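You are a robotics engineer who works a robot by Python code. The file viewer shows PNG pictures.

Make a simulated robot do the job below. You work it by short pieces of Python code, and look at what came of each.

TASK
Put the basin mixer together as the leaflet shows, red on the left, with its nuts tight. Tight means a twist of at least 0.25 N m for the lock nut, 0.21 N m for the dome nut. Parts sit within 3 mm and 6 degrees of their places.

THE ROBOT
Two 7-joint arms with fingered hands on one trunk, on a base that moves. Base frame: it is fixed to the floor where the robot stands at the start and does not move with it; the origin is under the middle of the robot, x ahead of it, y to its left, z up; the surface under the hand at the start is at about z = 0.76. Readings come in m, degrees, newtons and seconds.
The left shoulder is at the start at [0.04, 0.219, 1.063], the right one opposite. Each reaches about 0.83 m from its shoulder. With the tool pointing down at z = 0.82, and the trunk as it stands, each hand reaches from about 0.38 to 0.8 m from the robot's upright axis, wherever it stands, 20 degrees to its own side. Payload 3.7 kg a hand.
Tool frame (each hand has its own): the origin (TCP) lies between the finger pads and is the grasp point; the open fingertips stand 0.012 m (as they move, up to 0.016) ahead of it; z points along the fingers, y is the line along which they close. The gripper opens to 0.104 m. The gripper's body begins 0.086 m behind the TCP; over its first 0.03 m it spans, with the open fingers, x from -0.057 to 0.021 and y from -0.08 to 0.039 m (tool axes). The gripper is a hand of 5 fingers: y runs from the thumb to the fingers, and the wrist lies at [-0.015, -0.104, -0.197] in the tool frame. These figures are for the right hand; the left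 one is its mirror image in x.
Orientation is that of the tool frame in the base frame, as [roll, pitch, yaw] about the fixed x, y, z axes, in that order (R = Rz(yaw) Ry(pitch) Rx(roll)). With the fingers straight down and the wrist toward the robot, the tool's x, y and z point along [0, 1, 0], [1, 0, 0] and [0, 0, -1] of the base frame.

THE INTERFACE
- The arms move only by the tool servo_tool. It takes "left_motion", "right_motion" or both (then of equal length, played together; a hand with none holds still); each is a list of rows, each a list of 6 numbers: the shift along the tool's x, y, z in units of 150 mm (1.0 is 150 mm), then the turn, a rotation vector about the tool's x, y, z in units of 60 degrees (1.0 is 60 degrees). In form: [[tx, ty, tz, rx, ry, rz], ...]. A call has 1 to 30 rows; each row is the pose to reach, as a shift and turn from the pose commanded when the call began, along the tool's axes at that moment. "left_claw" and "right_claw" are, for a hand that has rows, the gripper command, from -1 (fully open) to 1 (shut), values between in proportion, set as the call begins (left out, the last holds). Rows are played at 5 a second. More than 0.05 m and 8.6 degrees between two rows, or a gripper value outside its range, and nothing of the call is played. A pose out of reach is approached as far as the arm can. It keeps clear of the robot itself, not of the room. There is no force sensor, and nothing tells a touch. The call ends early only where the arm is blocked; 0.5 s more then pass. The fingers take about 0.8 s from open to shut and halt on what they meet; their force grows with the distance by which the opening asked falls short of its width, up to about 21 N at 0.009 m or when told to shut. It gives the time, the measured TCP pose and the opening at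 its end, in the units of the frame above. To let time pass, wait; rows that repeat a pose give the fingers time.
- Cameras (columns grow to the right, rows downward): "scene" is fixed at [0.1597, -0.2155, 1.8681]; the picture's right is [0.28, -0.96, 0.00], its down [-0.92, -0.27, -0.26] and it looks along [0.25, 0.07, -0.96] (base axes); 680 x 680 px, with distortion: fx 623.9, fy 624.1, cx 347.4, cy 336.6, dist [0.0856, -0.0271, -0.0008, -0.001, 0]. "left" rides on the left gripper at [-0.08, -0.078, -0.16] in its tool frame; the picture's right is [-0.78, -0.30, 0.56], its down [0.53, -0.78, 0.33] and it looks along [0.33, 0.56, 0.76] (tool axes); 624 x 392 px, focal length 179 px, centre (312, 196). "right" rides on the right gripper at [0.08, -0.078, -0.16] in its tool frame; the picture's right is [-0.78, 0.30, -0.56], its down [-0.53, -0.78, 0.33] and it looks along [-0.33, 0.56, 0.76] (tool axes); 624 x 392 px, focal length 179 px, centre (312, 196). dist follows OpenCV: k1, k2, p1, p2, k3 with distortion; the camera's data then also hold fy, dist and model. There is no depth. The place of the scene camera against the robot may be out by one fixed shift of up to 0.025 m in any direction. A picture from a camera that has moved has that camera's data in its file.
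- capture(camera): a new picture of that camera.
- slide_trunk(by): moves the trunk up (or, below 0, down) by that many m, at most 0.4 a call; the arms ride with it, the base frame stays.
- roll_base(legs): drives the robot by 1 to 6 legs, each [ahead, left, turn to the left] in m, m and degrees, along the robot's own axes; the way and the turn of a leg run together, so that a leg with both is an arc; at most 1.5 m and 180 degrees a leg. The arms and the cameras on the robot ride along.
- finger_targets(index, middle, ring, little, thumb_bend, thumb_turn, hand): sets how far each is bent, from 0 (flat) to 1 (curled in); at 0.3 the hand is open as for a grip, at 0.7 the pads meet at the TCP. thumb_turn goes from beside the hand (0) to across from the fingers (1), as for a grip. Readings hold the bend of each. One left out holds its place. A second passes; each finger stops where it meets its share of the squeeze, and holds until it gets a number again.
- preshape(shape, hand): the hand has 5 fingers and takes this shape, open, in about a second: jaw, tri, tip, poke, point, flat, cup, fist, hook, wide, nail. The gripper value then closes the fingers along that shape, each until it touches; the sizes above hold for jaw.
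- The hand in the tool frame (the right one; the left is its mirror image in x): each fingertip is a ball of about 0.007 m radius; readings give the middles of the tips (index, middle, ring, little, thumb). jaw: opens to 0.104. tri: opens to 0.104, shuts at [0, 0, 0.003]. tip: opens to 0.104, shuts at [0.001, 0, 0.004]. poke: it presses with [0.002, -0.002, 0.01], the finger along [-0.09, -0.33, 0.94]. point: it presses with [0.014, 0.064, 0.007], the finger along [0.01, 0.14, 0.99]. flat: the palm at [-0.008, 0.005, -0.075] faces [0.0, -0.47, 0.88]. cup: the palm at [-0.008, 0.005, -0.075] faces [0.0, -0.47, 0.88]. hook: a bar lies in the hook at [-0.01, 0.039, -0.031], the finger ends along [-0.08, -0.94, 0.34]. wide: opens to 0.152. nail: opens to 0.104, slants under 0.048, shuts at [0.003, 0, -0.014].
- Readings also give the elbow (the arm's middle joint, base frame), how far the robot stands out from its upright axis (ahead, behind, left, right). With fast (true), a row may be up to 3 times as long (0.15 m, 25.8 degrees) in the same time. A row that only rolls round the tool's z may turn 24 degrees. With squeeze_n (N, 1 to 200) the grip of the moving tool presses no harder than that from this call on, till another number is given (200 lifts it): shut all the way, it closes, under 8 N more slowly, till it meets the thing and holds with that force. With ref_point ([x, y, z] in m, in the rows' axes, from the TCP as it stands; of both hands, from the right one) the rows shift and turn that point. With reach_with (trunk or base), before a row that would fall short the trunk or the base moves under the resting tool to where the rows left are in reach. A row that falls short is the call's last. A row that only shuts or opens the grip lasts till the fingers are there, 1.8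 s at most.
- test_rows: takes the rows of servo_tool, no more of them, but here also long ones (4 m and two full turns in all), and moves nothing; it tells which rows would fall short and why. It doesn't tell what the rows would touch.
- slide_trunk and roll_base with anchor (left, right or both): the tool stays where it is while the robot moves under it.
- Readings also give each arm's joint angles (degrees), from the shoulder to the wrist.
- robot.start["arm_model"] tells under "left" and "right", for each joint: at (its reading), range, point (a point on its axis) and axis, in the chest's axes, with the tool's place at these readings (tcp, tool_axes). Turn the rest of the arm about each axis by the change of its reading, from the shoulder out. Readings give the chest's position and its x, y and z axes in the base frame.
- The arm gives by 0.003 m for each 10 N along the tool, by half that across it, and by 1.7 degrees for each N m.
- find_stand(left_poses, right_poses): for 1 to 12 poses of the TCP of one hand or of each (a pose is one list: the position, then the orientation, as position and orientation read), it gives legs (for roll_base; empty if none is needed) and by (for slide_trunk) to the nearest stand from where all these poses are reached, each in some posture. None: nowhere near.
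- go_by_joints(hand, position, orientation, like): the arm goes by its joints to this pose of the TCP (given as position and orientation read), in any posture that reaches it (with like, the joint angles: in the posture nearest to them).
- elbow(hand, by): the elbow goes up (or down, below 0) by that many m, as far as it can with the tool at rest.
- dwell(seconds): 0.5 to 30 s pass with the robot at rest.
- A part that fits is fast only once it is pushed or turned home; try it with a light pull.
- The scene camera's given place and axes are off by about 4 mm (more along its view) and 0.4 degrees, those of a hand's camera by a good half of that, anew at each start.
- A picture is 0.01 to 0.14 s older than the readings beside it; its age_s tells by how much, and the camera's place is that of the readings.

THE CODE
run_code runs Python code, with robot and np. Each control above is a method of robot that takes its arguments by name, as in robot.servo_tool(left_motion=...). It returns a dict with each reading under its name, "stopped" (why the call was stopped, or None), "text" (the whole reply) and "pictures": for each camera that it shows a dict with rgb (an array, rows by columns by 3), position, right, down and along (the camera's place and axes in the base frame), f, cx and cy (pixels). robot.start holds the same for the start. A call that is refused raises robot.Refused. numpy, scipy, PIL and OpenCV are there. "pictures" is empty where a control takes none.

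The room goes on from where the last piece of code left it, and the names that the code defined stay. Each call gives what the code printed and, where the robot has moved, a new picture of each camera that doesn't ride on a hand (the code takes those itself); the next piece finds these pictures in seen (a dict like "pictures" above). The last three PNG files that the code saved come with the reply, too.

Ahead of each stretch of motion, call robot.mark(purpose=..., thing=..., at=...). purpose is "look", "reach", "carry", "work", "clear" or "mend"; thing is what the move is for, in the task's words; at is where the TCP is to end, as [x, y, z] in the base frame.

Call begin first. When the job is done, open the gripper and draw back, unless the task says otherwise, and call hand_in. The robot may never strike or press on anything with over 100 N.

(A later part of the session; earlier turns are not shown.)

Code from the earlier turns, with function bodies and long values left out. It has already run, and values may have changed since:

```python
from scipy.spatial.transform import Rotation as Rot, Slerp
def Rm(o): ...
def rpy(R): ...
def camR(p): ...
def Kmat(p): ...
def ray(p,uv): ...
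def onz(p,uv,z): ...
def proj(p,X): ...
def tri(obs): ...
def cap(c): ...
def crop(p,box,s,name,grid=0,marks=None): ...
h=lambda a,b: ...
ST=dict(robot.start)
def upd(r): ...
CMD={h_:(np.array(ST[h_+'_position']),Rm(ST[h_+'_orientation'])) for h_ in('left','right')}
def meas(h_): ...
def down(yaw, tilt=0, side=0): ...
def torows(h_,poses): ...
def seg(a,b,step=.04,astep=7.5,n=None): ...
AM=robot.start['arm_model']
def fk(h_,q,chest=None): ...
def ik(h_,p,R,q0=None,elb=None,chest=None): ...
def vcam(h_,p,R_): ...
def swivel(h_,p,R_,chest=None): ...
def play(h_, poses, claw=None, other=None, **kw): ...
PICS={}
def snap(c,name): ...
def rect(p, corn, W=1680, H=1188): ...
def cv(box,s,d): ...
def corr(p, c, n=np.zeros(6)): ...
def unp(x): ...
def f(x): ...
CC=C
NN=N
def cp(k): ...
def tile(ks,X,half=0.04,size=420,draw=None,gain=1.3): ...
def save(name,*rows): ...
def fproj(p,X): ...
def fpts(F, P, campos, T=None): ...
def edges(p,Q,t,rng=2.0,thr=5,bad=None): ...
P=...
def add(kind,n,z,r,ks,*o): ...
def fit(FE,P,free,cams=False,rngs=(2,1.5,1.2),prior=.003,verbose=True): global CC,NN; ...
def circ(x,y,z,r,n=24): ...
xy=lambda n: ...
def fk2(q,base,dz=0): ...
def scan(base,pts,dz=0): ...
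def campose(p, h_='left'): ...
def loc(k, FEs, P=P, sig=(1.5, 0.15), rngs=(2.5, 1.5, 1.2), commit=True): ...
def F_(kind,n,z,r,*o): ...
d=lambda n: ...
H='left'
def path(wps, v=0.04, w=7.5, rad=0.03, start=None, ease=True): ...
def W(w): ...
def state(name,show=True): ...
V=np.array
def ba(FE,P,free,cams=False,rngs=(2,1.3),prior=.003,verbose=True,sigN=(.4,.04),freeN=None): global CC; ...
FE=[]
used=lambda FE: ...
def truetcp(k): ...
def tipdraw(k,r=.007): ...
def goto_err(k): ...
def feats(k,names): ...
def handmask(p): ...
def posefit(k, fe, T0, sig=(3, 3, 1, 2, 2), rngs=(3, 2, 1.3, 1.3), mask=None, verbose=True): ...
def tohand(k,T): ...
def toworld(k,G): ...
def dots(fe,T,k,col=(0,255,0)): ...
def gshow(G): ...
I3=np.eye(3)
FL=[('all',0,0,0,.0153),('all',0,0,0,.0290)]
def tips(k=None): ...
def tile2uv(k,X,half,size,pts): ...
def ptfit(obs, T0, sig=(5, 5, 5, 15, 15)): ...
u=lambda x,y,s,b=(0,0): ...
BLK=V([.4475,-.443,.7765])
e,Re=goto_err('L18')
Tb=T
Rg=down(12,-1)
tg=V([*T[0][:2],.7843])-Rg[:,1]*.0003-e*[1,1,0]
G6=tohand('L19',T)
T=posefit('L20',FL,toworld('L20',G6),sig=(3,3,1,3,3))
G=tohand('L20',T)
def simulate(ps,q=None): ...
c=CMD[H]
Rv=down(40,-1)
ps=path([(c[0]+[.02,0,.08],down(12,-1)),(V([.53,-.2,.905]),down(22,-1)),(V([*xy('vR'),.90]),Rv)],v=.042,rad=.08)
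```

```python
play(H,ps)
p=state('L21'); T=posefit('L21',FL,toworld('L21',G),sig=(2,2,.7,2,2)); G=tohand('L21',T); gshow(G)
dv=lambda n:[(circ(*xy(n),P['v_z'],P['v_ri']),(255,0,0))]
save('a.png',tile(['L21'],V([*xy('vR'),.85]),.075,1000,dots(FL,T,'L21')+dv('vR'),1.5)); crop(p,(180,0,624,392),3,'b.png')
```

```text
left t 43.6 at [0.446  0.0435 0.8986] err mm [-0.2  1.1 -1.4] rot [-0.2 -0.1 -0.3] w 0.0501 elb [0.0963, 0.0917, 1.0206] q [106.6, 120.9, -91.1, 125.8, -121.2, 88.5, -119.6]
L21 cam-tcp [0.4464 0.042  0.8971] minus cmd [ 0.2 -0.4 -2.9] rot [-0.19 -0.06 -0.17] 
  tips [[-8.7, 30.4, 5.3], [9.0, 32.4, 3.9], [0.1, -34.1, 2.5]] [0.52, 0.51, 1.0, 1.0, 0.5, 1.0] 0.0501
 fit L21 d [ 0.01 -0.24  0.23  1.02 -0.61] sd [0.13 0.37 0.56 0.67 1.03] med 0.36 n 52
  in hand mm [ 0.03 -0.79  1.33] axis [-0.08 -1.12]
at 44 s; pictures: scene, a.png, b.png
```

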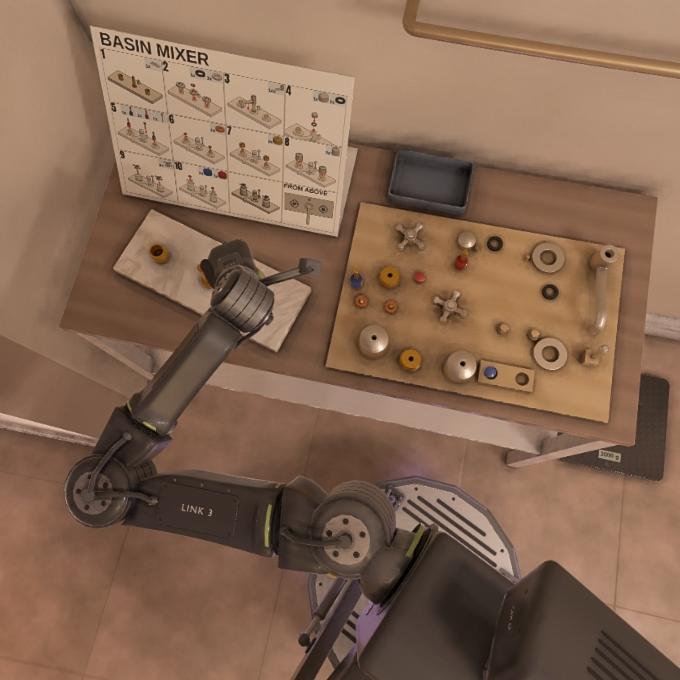

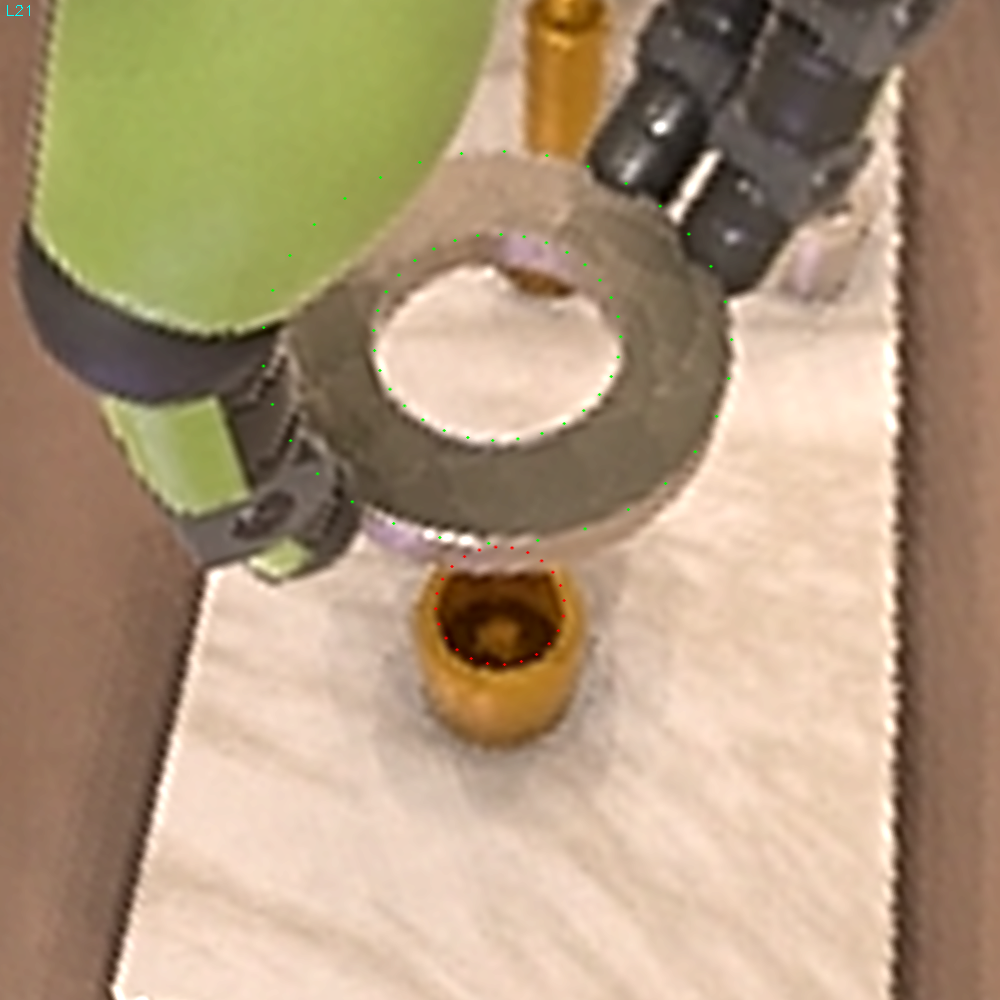

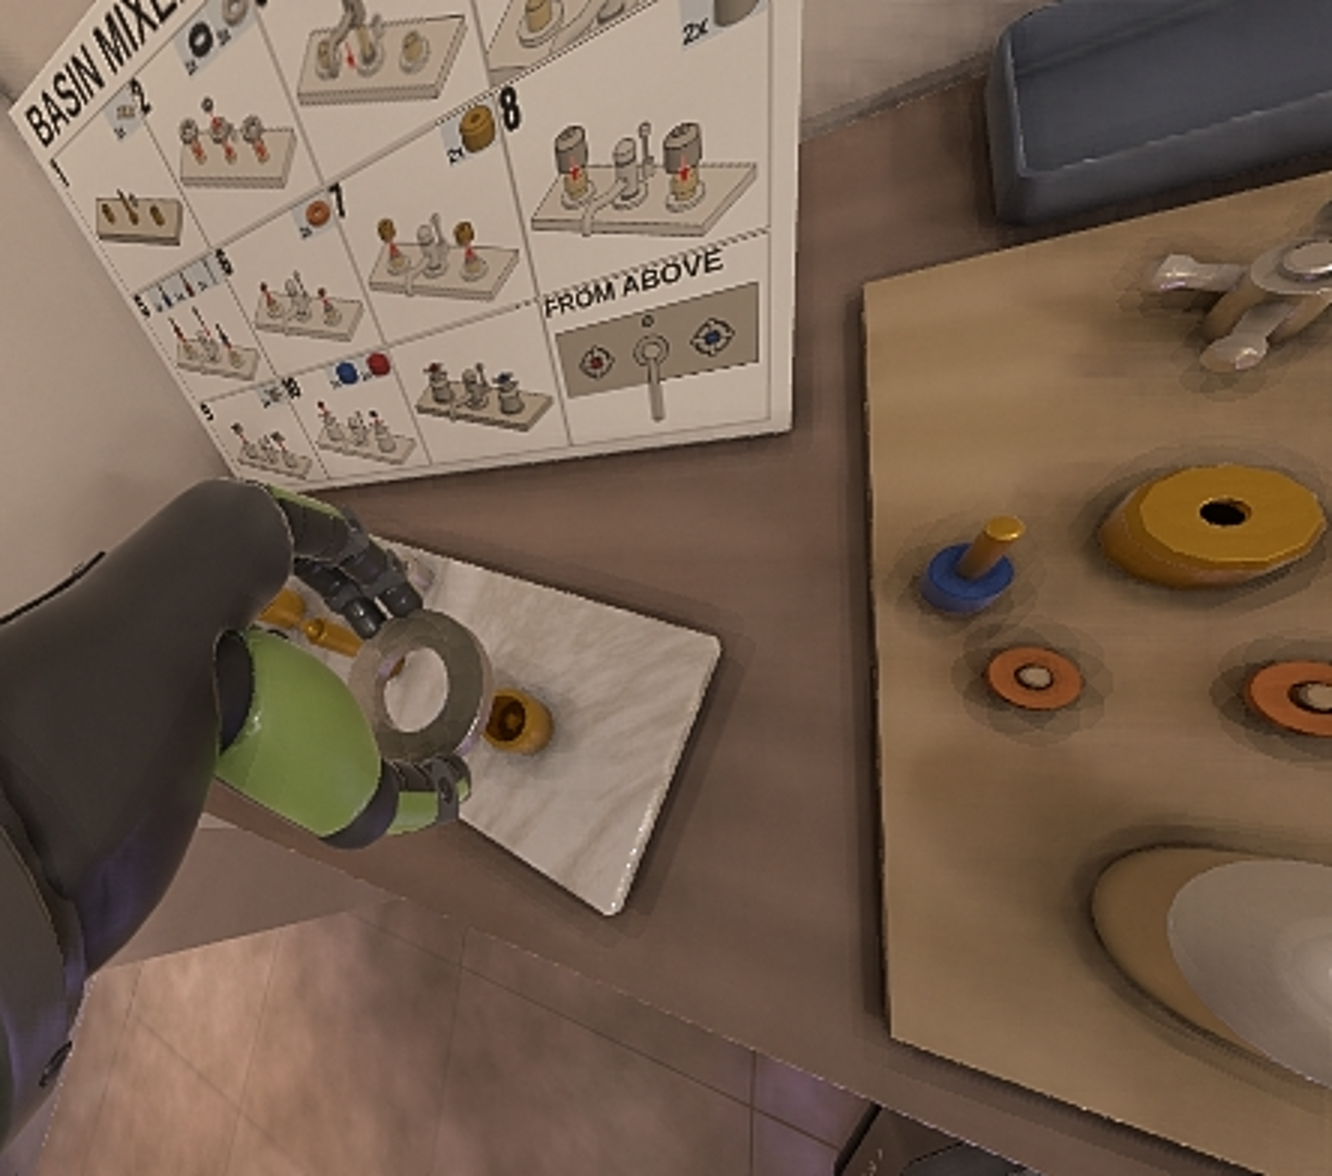

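```python
def addf(k,names):
    for F in feats(k,names): FE.append((F,[k]))
P['flB0x'],P['flB0y']=.6056,-.3665
FE=[((F[0],)+tuple(a.replace('flB','flB0') if isinstance(a,str) else a for a in F[1:]),kk) for F,kk in FE]
addf('L21',['wA','wB','nutA']); FE.append((F_('near','vR','v_z','v_ri'),['L21']))
for k in('L7','L13','L18'): addf(k,['flA','flC','oB','spout'])
ba(FE,P,used(FE),cams=True,rngs=(2,1.3),sigN=(.6,.05)); print(CC,NN['L21'])
T=posefit('L21',FL,toworld('L21',G),sig=(2,2,.5,1,1)); G=tohand('L21',T); gshow(G)
def aim(k,G,target,Rcmd=None):
    # commanded pose that brings the part's origin to target, given the error seen in picture k
    e,Re=goto_err(k); Rc=PICS[k]['cmd'][H][1] if Rcmd is None else Rcmd
    return (np.array(target)-Re@Rc@G[0]-e,Rc)
tg=aim('L21',G,[*xy('vR'),P['v_z']+.0115]); print(tg[0])
play(H,path([tg],v=.025))
p=state('L22'); loc('L22',feats('L22',['wA','wB','nutA','shA'])+[F_('far','vR','v_z','v_ri')],sig=(.8,.06))
T=posefit('L22',FL,toworld('L22',G),sig=(1,1,.3,1,1)); G=tohand('L22',T); gshow(G); print('off',(T[0]-[*xy('vR'),P['v_z']])*1000)
save('a.png',tile(['L22'],T[0],.045,1000,dots(FL,T,'L22')+dv('vR')+[(circ(*xy('vR'),P['v_z'],.0145),(0,0,255))],1.6))
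```

```text
{'L0': 0.11, 'L1': 0.12, 'L13': 0.15, 'L18': 0.13, 'L2': 0.14, 'L21': 0.26, 'L3': 0.11, 'L4': 0.13, 'L7': 0.12, 'R0': 0.21, 'R2': 0.19, 'S0': 0.1, 'S1': 0.12} 
 {'d_r': 16.0, 'd_z': 782.6, 'domex': 676.2, 'domey': -290.2, 'flAx': 685.7, 'flAy': -442.9, 'flB0x': 605.6, 'flB0y': -366.6, 'flCx': 506.2, 'flCy': -483.4, 'fl_ri': 15.4, 'fl_ro': 29.0, 'fl_z': 776.1, 'g_ri': 3.0, 'g_z': 803.1, 'guidex': 520.5, 'guidey': 132.3, 'n_r': 17.0, 'n_ri': 4.4, 'n_z': 790.4, 'nutAx': 565.6, 'nutAy': -171.4, 'nutBx': 424.7, 'nutBy': -248.3, 'oAx': 688.4, 'oAy': -343.1, 'oBx': 622.3, 'oBy': -461.1, 'o_ro': 14.4, 'o_z': 773.2, 'o_z0': 768.7, 's_r': 7.6, 'shAx': 436.2, 'shAy': -176.6, 'shBx': 433.9, 'shBy': -334.3, 'sh_r': 25.0, 'sh_z': 809.1, 'sp_r': 16.4, 'sp_z': 820.6, 'spoutx': 699.6, 'spouty': -534.7, 'studx': 465.3, 'study': 142.7, 'vLx': 484.9, 'vLy': 243.5, 'vRx': 446.1, 'vRy': 42.5, 'v_ri': 11.1, 'v_z': 811.7, 'wAx': 506.3, 'wAy': -133.9, 'wBx': 510.9, 'wBy': -188.7, 'w_ro': 10.4, 'w_z': 782.1}
{'scene': array([-1.9648, 10.1022,  2.599 , -0.0122, -0.1389,  0.2339]), 'left': array([-0.3564,  0.7901,  0.3243, -0.0675,  0.0981,  0.0933]), 'right': array([-0.0814, -0.7506, -0.2146,  0.0713, -0.0019,  0.0482])} [ 0.0966  0.0457  0.4235 -0.0008 -0.0074  0.0038]
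 fit L21 d [ 0.29  0.7   0.21  0.21 -0.11] sd [0.13 0.3  0.43 0.56 0.77] med 0.34 n 53
  in hand mm [ 0.38 -0.13  1.1 ] axis [-0.18 -1.34]
[0.4461 0.0427 0.8267]
left t 45.1 at [0.4465 0.0418 0.8268] err mm [ 0.4 -0.9  0.1] rot [-0.2 -0.1 -0.1] w 0.0501 elb [0.0829, 0.0858, 1.0183] q [104.8, 123.1, -105.2, 126.0, -130.6, 76.8, -113.6]
L22 cam-tcp [0.4473 0.0416 0.8254] minus cmd [ 1.2 -1.  -1.4] rot [-0.21 -0.06 -0.14] 
  tips [[-8.7, 30.4, 5.3], [9.0, 32.4, 3.9], [0.1, -34.1, 2.5]] [0.52, 0.51, 1.0, 1.0, 0.5, 1.0] 0.0501
L22 pose corr [-0.15 -1.1  -2.16 -0.01  0.   -0.  ] rms 0.88
 fit L22 d [ 0.18  0.27 -0.03 -0.4   0.33] sd [0.12 0.21 0.28 0.54 0.71] med 0.18 n 54
  in hand mm [0.47 0.18 1.13] axis [-0.08 -0.83]
off [ 0.8961 -1.5489 10.396 ]
at 45 s; pictures: scene, a.png
```

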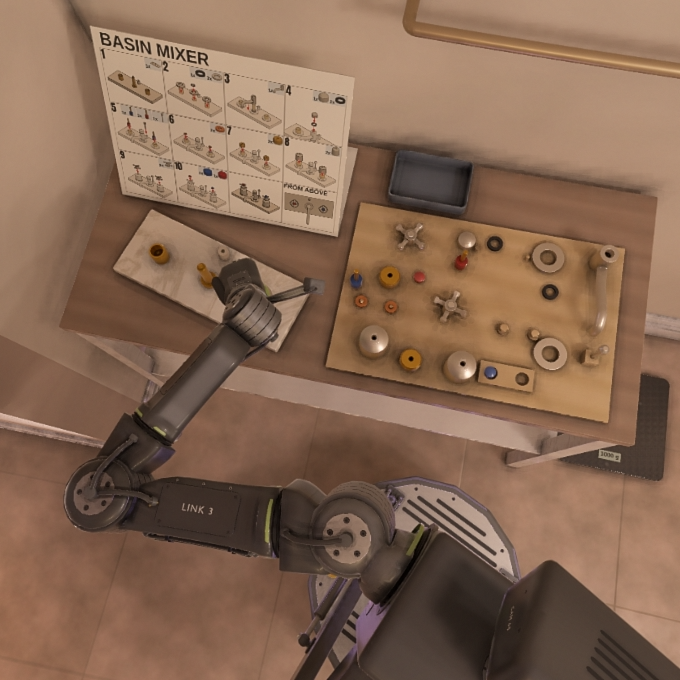

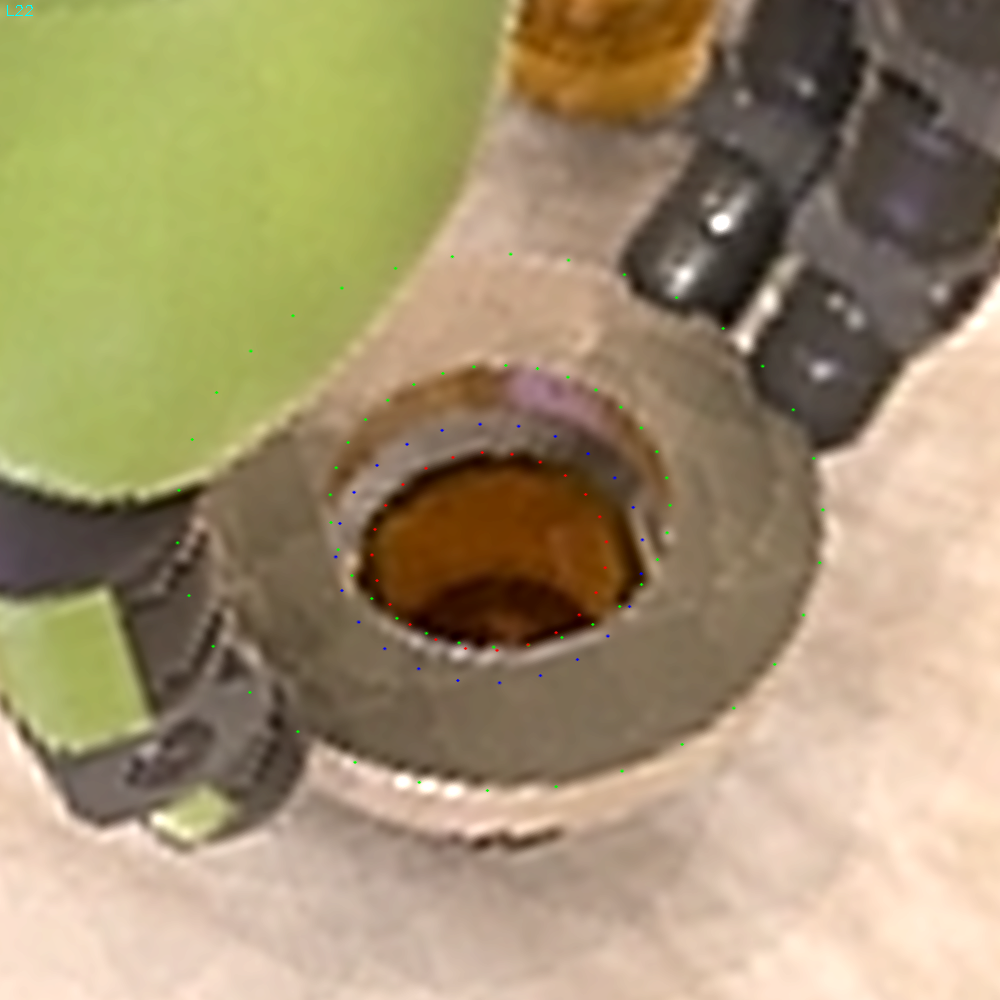

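```python
NN.pop('L22'); loc('L22',feats('L22',['wA','wB','nutA','shA']),sig=(.8,.06))
T=posefit('L22',FL,toworld('L22',G),sig=(1,1,.3,1,1)); print('off',(T[0]-[*xy('vR'),P['v_z']])*1000)
for r_,z_ in((.0135,0),(.0145,-.0015)):
    Tv=posefit('L22',[('far',0,0,z_,r_)],(V([*xy('vR'),P['v_z']]),I3),sig=(2,2,.01,.01,.01),rngs=(2,1.3)); print('off to rim',(T[0]-Tv[0])*1000)
save('a.png',tile(['L22'],T[0],.03,700,dots(FL,T,'L22')+dv('vR')+[(circ(*xy('vR'),P['v_z']-.0015,.0145),(0,0,255))],2.2))
```

```text
L22 pose corr [-0.89 -0.29 -0.04 -0.    0.01 -0.  ] rms 0.37
 fit L22 d [ 0.03  0.03 -0.04 -0.11  0.2 ] sd [0.12 0.21 0.28 0.54 0.71] med 0.18 n 54
off [ 0.1819 -0.696  12.4837]
 fit L22 d [ 0.15 -0.02  0.   -0.   -0.  ] sd [0.22 0.23 0.01 0.01 0.01] med 0.08 n 16
off to rim [ 0.0313 -0.6787 12.4837]
 fit L22 d [ 0.16 -0.2  -0.    0.   -0.  ] sd [0.26 0.24 0.01 0.01 0.01] med 0.11 n 16
off to rim [ 0.0228 -0.5009 12.4837]
at 45 s; pictures: a.png
```

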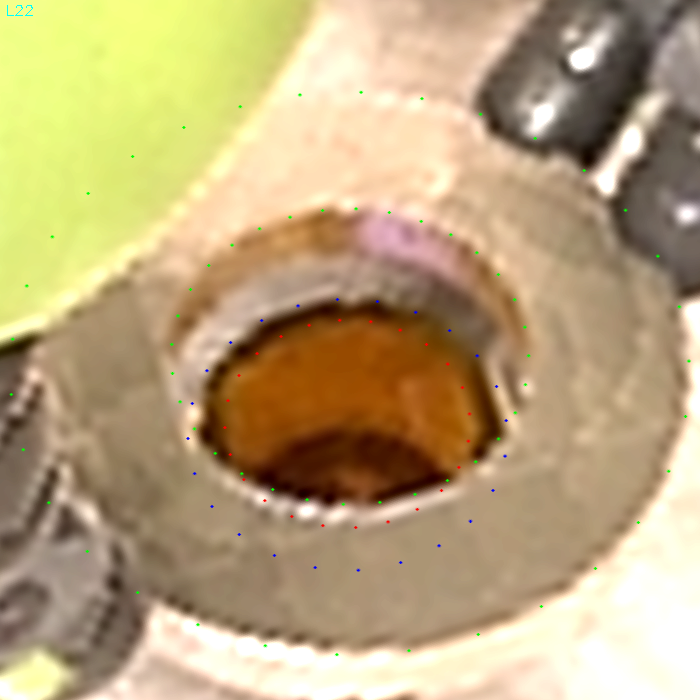

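```python
c=CMD[H]; d_=V([-.0001,.0006,0])
play(H,[(c[0]+d_+[0,0,-z],c[1]) for z in(.003,.006,.009,.013)])
p=state('L23'); loc('L23',feats('L23',['wA','wB','nutA','shA']),sig=(.8,.06))
T=posefit('L23',FL,toworld('L23',G),sig=(1,1,1,2,2)); gshow(tohand('L23',T)); print('off',(T[0]-[*xy('vR'),P['v_z']])*1000)
if T[0][2]<P['v_z']+.0025:
    c=CMD[H]; play(H,path([(c[0]+[0,0,-.0185],c[1])],v=.007))
    p=state('L24'); loc('L24',feats('L24',['wA','wB','nutA','shA']),sig=(.8,.06))
    T=posefit('L24',FL,toworld('L24',G),sig=(1,1,1,2,2)); gshow(tohand('L24',T)); print('off',(T[0]-[*xy('vR'),P['v_z']])*1000)
save('a.png',tile([k for k in('L23','L24') if k in PICS],T[0],.045,700,None,1.6))
```

```text
left t 46.2 at [0.4455 0.0427 0.8129] err mm [-0.5 -0.6 -0.8] rot [-0.1 -0.1 -0.1] w 0.0493 elb [0.0813, 0.0867, 1.0176] q [104.1, 123.1, -107.5, 125.6, -132.4, 74.5, -112.3]
L23 cam-tcp [0.4471 0.0413 0.8122] minus cmd [ 1.1 -1.9 -1.6] rot [-0.09  0.06 -0.2 ] 
  tips [[-8.7, 30.4, 5.3], [9.0, 32.4, 3.9], [-1.1, -33.4, 3.0]] [0.52, 0.51, 1.0, 1.0, 0.5, 0.99] 0.0493
L23 pose corr [-0.49  0.45 -0.34  0.01  0.01 -0.  ] rms 0.33
 fit L23 d [ 0.15 -0.77  0.25  0.4   0.65] sd [0.13 0.43 0.66 0.72 0.92] med 0.19 n 55
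  in hand mm [-0.22 -0.2   0.89] axis [-0.81 -0.59]
off [ 0.4573 -1.0029 -0.693 ]
left t 47.5 at [0.4453 0.0427 0.7949] err mm [-0.7 -0.6 -0.3] rot [-0.2 -0.1 -0.1] w 0.049 elb [0.082, 0.0859, 1.0154] q [105.5, 123.2, -112.7, 124.8, -135.8, 72.1, -110.7]
L24 cam-tcp [0.4467 0.0427 0.7938] minus cmd [ 0.7 -0.5 -1.4] rot [-0.07  0.01 -0.13] 
  tips [[-8.7, 30.4, 5.3], [9.0, 32.4, 3.9], [-1.1, -33.4, 3.0]] [0.51, 0.51, 1.0, 1.0, 0.51, 1.0] 0.049
L24 pose corr [ 0.05 -0.78  0.11 -0.01 -0.   -0.  ] rms 0.38
 fit L24 d [ 0.11  0.    0.36 -0.49  1.09] sd [0.16 0.45 0.71 0.74 1.16] med 0.3 n 43
  in hand mm [0.4  0.26 0.77] axis [-0.4   0.32]
off [  0.6153  -0.1123 -18.511 ]
at 48 s; pictures: scene, a.png
```

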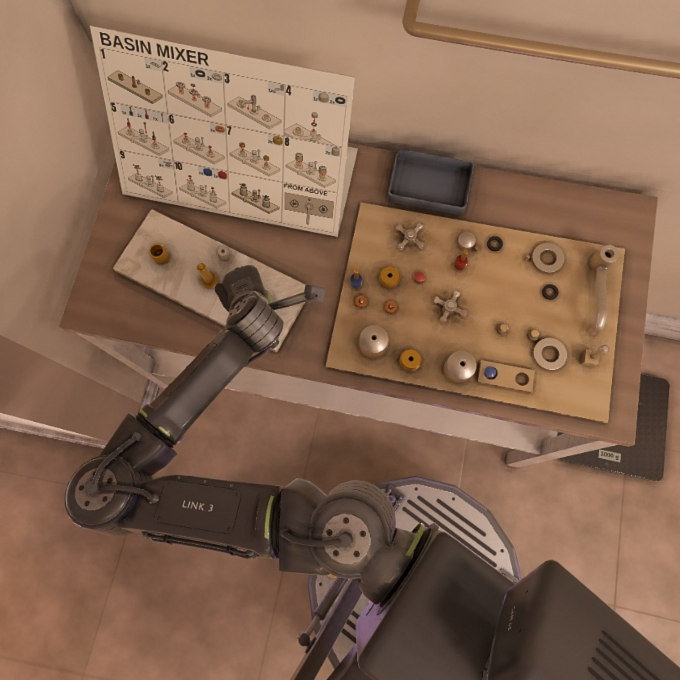

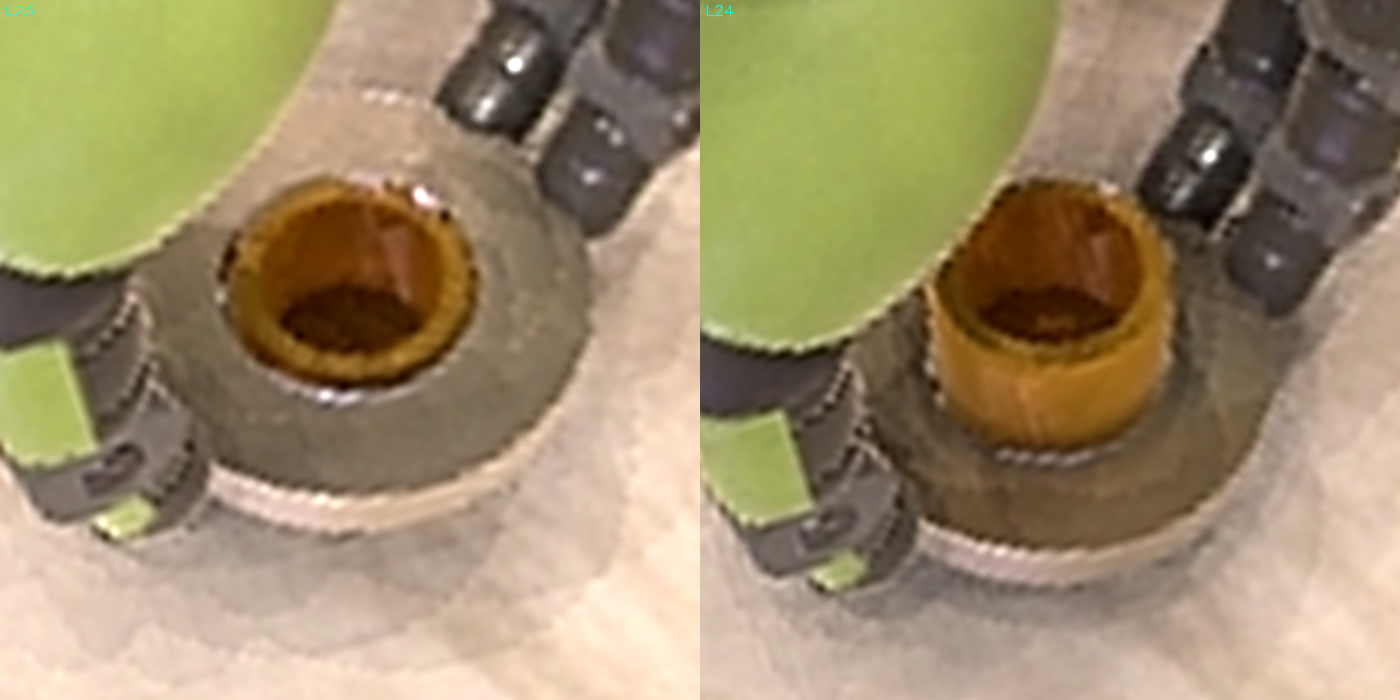

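```python
c=CMD[H]; play(H,[(c[0]+[0,0,-z],c[1]) for z in(.003,.005)]); state('L25')
robot.mark(purpose='clear',thing='flange ring',at=list(CMD[H][0]+[0,0,.08]))
c=CMD[H]; play(H,[c],claw=W(.074))
play(H,path([(c[0]+[0,0,.085],c[1])],v=.035))
p=state('L26'); loc('L26',feats('L26',['wA','wB','nutA','shA','vR']),sig=(.8,.06))
T=posefit('L26',[('near',0,0,0,.029),('near',0,0,0,.0154)],(V([*xy('vR'),.7875]),I3),sig=(.4,.4,3,.3,.3)); print(T[0])
s_=snap('scene','S26')
save('a.png',tile(['L26'],T[0],.05,900,dots(FL,T,'L26')+[(circ(T[0][0],T[0][1],T[0][2]-.0075,.03),(255,0,0))],1.5))
```

```text
left t 48.2 at [0.446  0.0431 0.7934] err mm [-0.  -0.2  3.2] rot [ 0.2 -0.2 -0.1] w 0.0492 elb [0.082, 0.0859, 1.0154] q [105.4, 123.1, -113.3, 124.6, -136.5, 71.5, -110.1]
L25 cam-tcp [0.4469 0.0423 0.7916] minus cmd [ 0.9 -0.9  1.4] rot [ 0.09 -0.17 -0.09] 
  tips [[-8.7, 30.4, 5.3], [9.0, 32.4, 3.9], [-1.1, -33.4, 3.0]] [0.51, 0.51, 1.0, 1.0, 0.51, 1.0] 0.0492
left t 49.5 at [0.4461 0.0413 0.7923] err mm [ 0.1 -2.   2.1] rot [ 0.1 -0.2 -0.2] w 0.0776 elb [0.082, 0.0859, 1.0154] q [105.3, 123.1, -113.5, 124.8, -136.6, 71.4, -110.0]
left t 50.9 at [0.4453 0.0427 0.8736] err mm [-0.7 -0.6 -1.6] rot [-0.1  0.  -0.2] w 0.0762 elb [0.0861, 0.085, 1.0172] q [106.9, 122.4, -97.0, 126.4, -124.8, 84.4, -117.9]
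L26 cam-tcp [0.4457 0.0427 0.8726] minus cmd [-0.3 -0.6 -2.7] rot [-0.16  0.04 -0.18] 
  tips [[-9.7, 43.6, 4.0], [9.2, 44.3, 4.1], [0.0, -45.0, 3.2]] [0.41, 0.41, 0.95, 0.96, 0.4, 0.99] 0.0762
L26 pose corr [ 0.08 -0.97  0.7  -0.01 -0.01  0.02] rms 0.79
 fit L26 d [-0.    0.18  1.83 -0.04  0.01] sd [0.24 0.37 1.14 0.3  0.3 ] med 0.33 n 27
[0.4461 0.0427 0.7893]
at 51 s; pictures: scene, a.png
```

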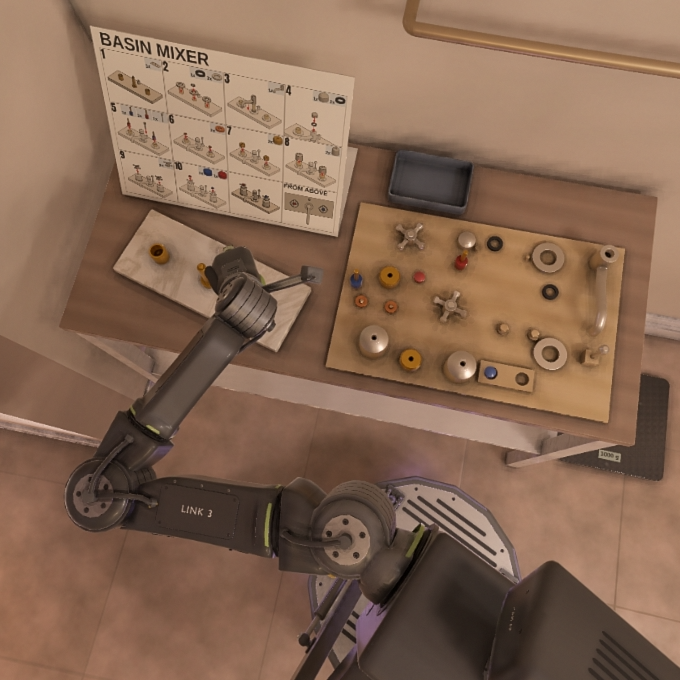

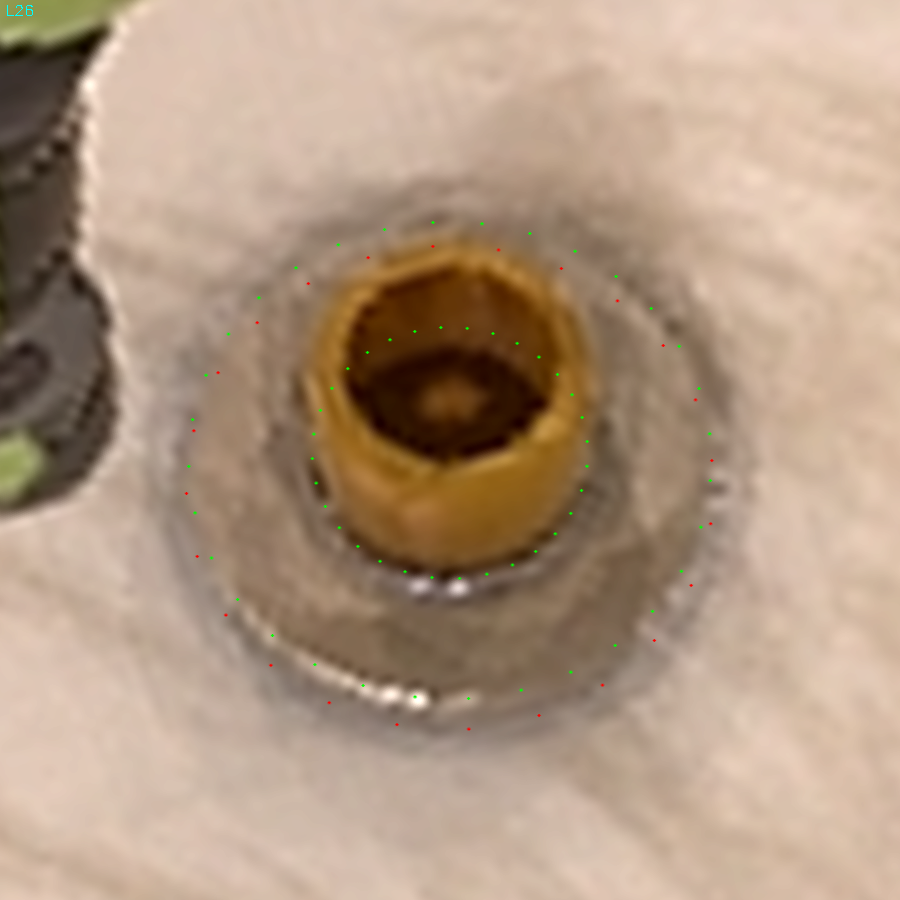

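```python
P['zm']=.7685;P['zd']=.7805
Rg=down(5,0); e=V([.0005,-.001,.0005]); tg=V([*xy('flC'),.7797])-e
robot.mark(purpose='reach',thing='flange ring',at=list(tg))
c=CMD[H]
ps=path([(V([.53,-.18,.90]),down(20)),(tg+[0,0,.09],Rg),(tg+[0,0,.012],Rg)],v=.042,rad=.07); simulate(ps)
play(H,ps,claw=W(.071))
MATF=['flA','flC','oB','spout']
p=state('L27'); loc('L27',feats('L27',MATF),sig=(.8,.06)); e,Re=goto_err('L27'); print(e,Rot.from_matrix(Re).as_rotvec(degrees=True))
play(H,path([(V([*xy('flC'),.7793])-e,Re.T@Rg)],v=.008))
p=state('L28'); loc('L28',feats('L28',MATF),sig=(.8,.06)); print(truetcp('L28')[0],goto_err('L28')[0])
save('a.png',tile(['L28'],[*xy('flC'),.775],.055,800,tipdraw('L28'),1.6))
```

```text
sim: rows 16 margin 12.2 elbow ymax 0.094 end q [  90.   28. -105.  111. -130.   90.  -67.] [ 0.4463 -0.1955  1.0593]
left t 55.3 at [ 0.5061 -0.4814  0.7936] err mm [0.4 1.  2.4] rot [-0.2  0.2  0.3] w 0.0723 elb [0.4495, -0.1933, 1.0632] q [91.6, 28.5, -105.3, 112.1, -128.9, 89.4, -66.7]
L27 cam-tcp [ 0.5084 -0.4823  0.7922] minus cmd [2.7 0.1 1. ] rot [-0.16  0.09  0.28] 
  tips [[-9.1, 42.6, 4.6], [9.1, 41.1, 3.9], [0.0, -44.2, 2.2]] [0.43, 0.43, 0.95, 0.96, 0.42, 0.99] 0.0723
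L27 pose corr [-0.26 -0.45 -0.65 -0.01  0.07 -0.03] rms 0.84
[ 0.0023 -0.0004  0.0003] [-0.1708  0.1574  0.2496]
left t 56.1 at [ 0.5049 -0.483   0.7828] err mm [1.  0.  3.8] rot [-0.1 -0.1  0. ] w 0.0723 elb [0.4494, -0.1973, 1.0589] q [90.5, 27.9, -106.3, 112.1, -130.7, 89.1, -65.7]
L28 cam-tcp [ 0.5052 -0.4849  0.7806] minus cmd [ 1.4 -1.9  1.6] rot [-0.11 -0.1  -0.14] 
  tips [[-9.1, 42.6, 4.6], [9.1, 41.1, 3.9], [0.0, -44.2, 2.2]] [0.43, 0.43, 0.95, 0.96, 0.42, 0.99] 0.0723
L28 pose corr [-0.28  0.98 -0.03 -0.    0.01  0.01] rms 0.83
[ 0.5049 -0.4839  0.7806] [ 0.001  -0.0009  0.0016]
at 56 s; pictures: scene, a.png
```

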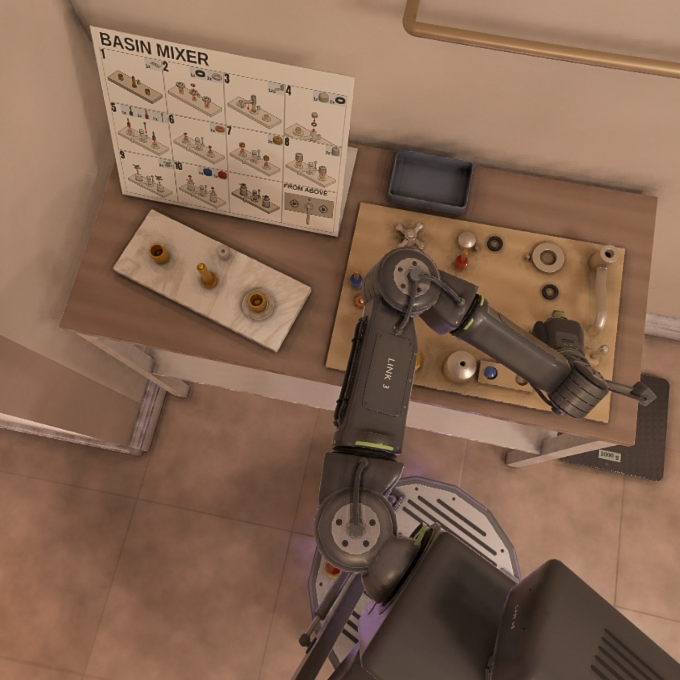

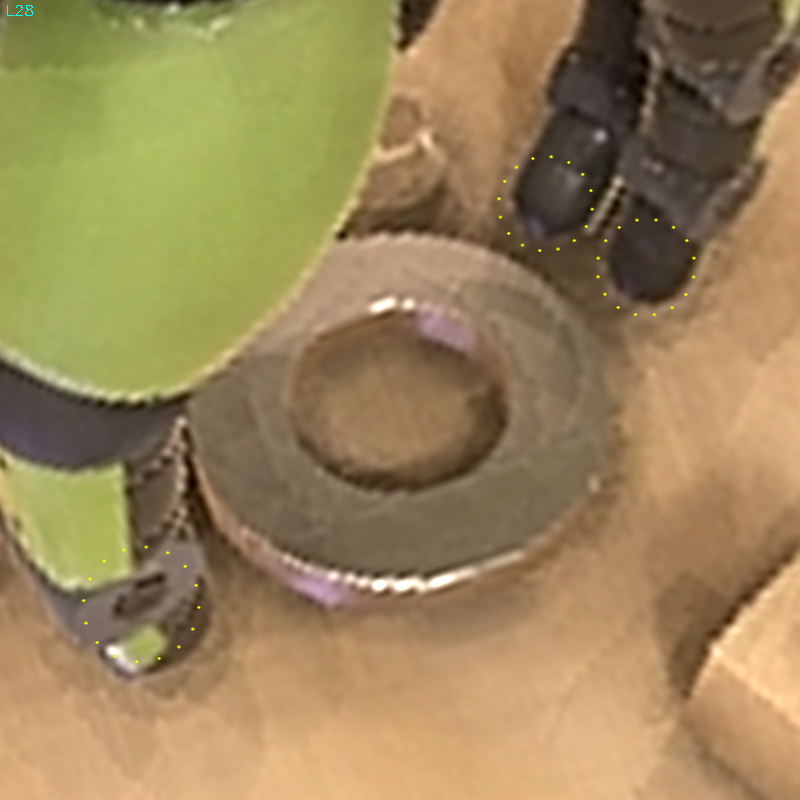

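```python
play(H,[CMD[H]],claw=1,squeeze_n=10)
p=state('L29'); loc('L29',feats('L29',['flA','oB','spout']),sig=(.8,.06))
T=posefit('L29',FL,(V([*xy('flC'),P['fl_z']]),I3),sig=(3,3,.4,.5,.5)); G6=tohand('L29',T); gshow(G6)
save('a.png',tile(['L29'],T[0],.055,800,dots(FL,T,'L29'),1.6))
```

```text
left t 57.4 at [ 0.5052 -0.483   0.7805] err mm [1.3 0.  1.5] rot [-0.2 -0.   0. ] w 0.0513 elb [0.4494, -0.1973, 1.0589] q [90.4, 27.9, -106.4, 112.0, -130.8, 89.0, -65.7]
L29 cam-tcp [ 0.5056 -0.4846  0.7796] minus cmd [ 1.8 -1.5  0.6] rot [-0.13 -0.09  0.03] 
  tips [[-9.7, 31.3, 4.3], [8.9, 32.2, 3.7], [-0.1, -35.0, 4.2]] [0.52, 0.51, 0.96, 0.97, 0.49, 1.0] 0.0513
L29 pose corr [-0.37  0.27 -0.27  0.    0.01  0.01] rms 0.56
 fit L29 d [-2.23 -0.8  -0.23 -0.23  0.14] sd [0.22 0.23 0.37 0.43 0.43] med 0.43 n 56
  in hand mm [ 0.15 -1.23  3.42] axis [0.24 0.39]
at 57 s; pictures: scene, a.png
```

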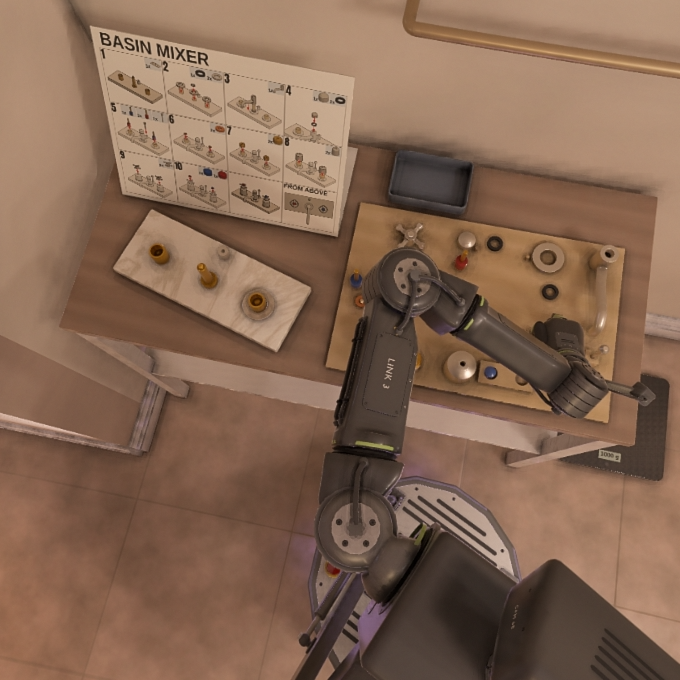

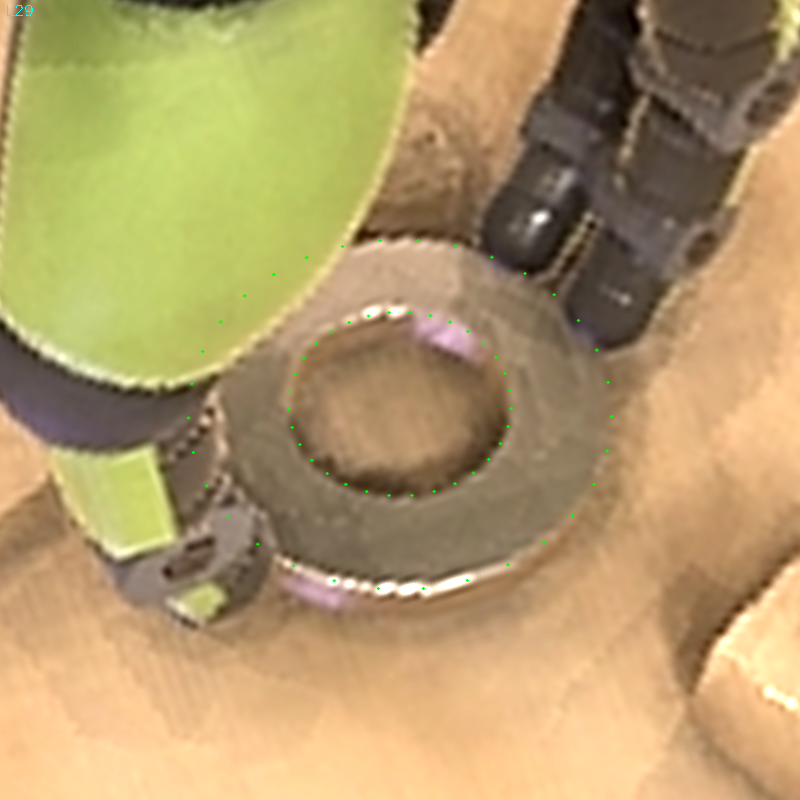

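```python
robot.mark(purpose='carry',thing='flange ring',at=[*xy('vL'),.79])
c=CMD[H]; play(H,[(c[0]+[0,0,z],c[1]) for z in(.003,.008,.015,.022)])
p=state('L30'); T=posefit('L30',FL,toworld('L30',G6),sig=(3,3,1,3,3)); G=tohand('L30',T); gshow(G)
save('a.png',tile(['L30'],T[0],.055,800,dots(FL,T,'L30'),1.6))
```

```text
left t 58.8 at [ 0.502  -0.4837  0.8039] err mm [-1.9 -0.7  2.9] rot [-0.2 -0.   0. ] w 0.0249 elb [0.4471, -0.1954, 1.0702] q [92.7, 28.4, -104.6, 113.3, -128.1, 90.7, -66.7]
L30 cam-tcp [ 0.5044 -0.4836  0.8021] minus cmd [ 0.5 -0.6  1.1] rot [-0.22  0.02  0.02] 
  tips [[-7.8, 17.8, 3.8], [9.0, 18.2, 2.3], [-0.3, -18.1, 2.8]] [0.62, 0.62, 0.97, 0.98, 0.6, 1.0] 0.0249
 fit L30 d [-0.59 -0.01  0.    2.32 -1.04] sd [0.4  0.56 0.86 1.75 1.35] med 0.56 n 46
  in hand mm [ 0.19 -1.82  3.42] axis [-1.99 -0.84]
at 59 s; pictures: scene, a.png
```

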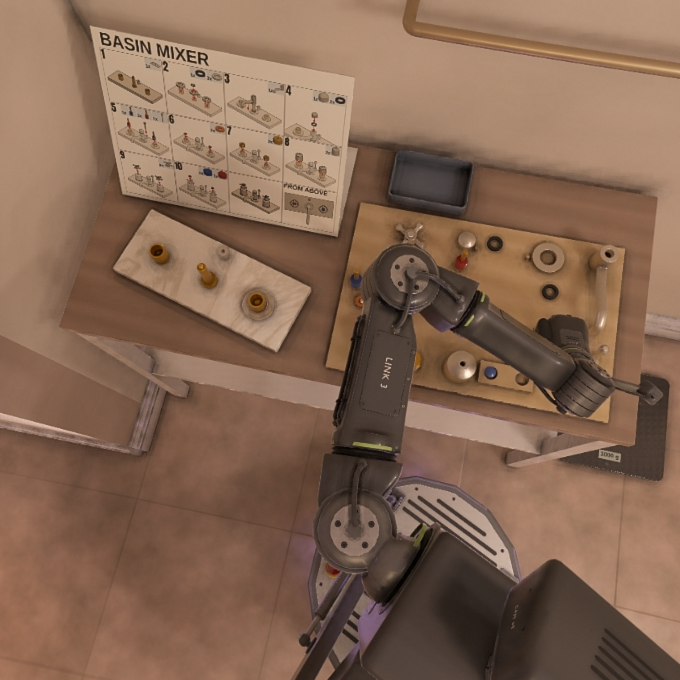

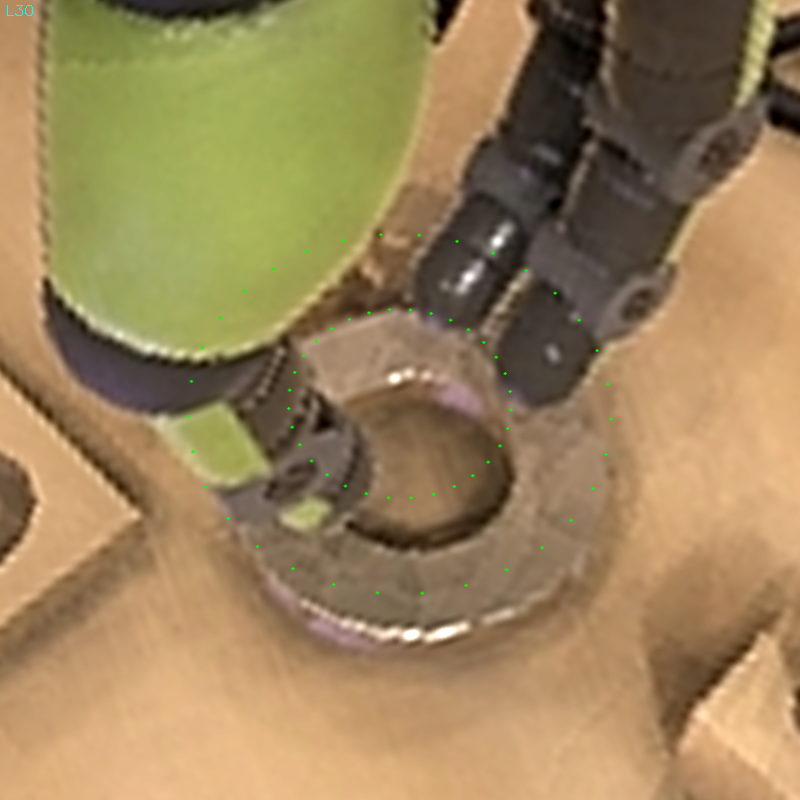

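```python
robot.mark(purpose='mend',thing='flange ring',at=[.484,-.485,.762])
loc('L30',feats('L30',['flA','oB','spout']),sig=(.8,.06))
T=posefit('L30',FL,(V([.504,-.484,P['fl_z']]),I3),sig=(4,4,.2,.3,.3),rngs=(4,3,2,1.3)); print(T[0]); P['flCx'],P['flCy']=T[0][:2]
upd(robot.preshape(shape='nail',hand='left'))
def wallpose(n,yaw,e,z):
    Rg=down(yaw); return (V([*xy(n),z])-Rg[:,1]*.0237-Rg@V([-.0025,-.0015,0])-e,Rg)
e,Re=goto_err('L30'); print(e); e=e*[1,1,0]
w1=wallpose('flC',8,e,.776)
play(H,path([(w1[0]+[0,0,.016],w1[1]),w1],v=.009),claw=W(.023))
p=state('L31'); loc('L31',feats('L31',['flA','oB','spout']),sig=(.8,.06)); e,Re=goto_err('L31'); print(e)
save('a.png',tile(['L31'],[*xy('flC'),.78],.06,800,d('flC')+tipdraw('L31'),1.6))
```

```text
L30 pose corr [-0.17 -0.14 -0.12 -0.    0.01 -0.  ] rms 0.67
 fit L30 d [ 2.55  1.65  0.01  0.04 -0.02] sd [0.17 0.16 0.2  0.28 0.29] med 0.18 n 57
[ 0.5066 -0.4823  0.7761]
[ 0.0003 -0.0007  0.001 ]
left t 62.0 at [ 0.4848 -0.4807  0.7777] err mm [0.9 1.5 1.7] rot [ 0.1 -0.2 -0.3] w 0.0254 elb [0.4482, -0.2043, 1.0534] q [89.6, 26.2, -106.2, 114.3, -130.1, 93.3, -60.1]
L31 cam-tcp [ 0.4844 -0.4832  0.7777] minus cmd [ 0.5 -1.   1.7] rot [ 0.03 -0.18 -0.22] 
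  tips [[-1.2, 18.1, -14.4], [9.1, -3.8, -47.1], [-1.9, -21.0, -15.0]] [0.72, 0.93, 0.95, 0.96, 0.5, 1.0] 0.0254
L31 pose corr [-0.16 -0.11 -0.99 -0.01  0.02  0.  ] rms 0.75
[ 0.0003 -0.0011  0.0007]
at 62 s; pictures: scene, a.png
```

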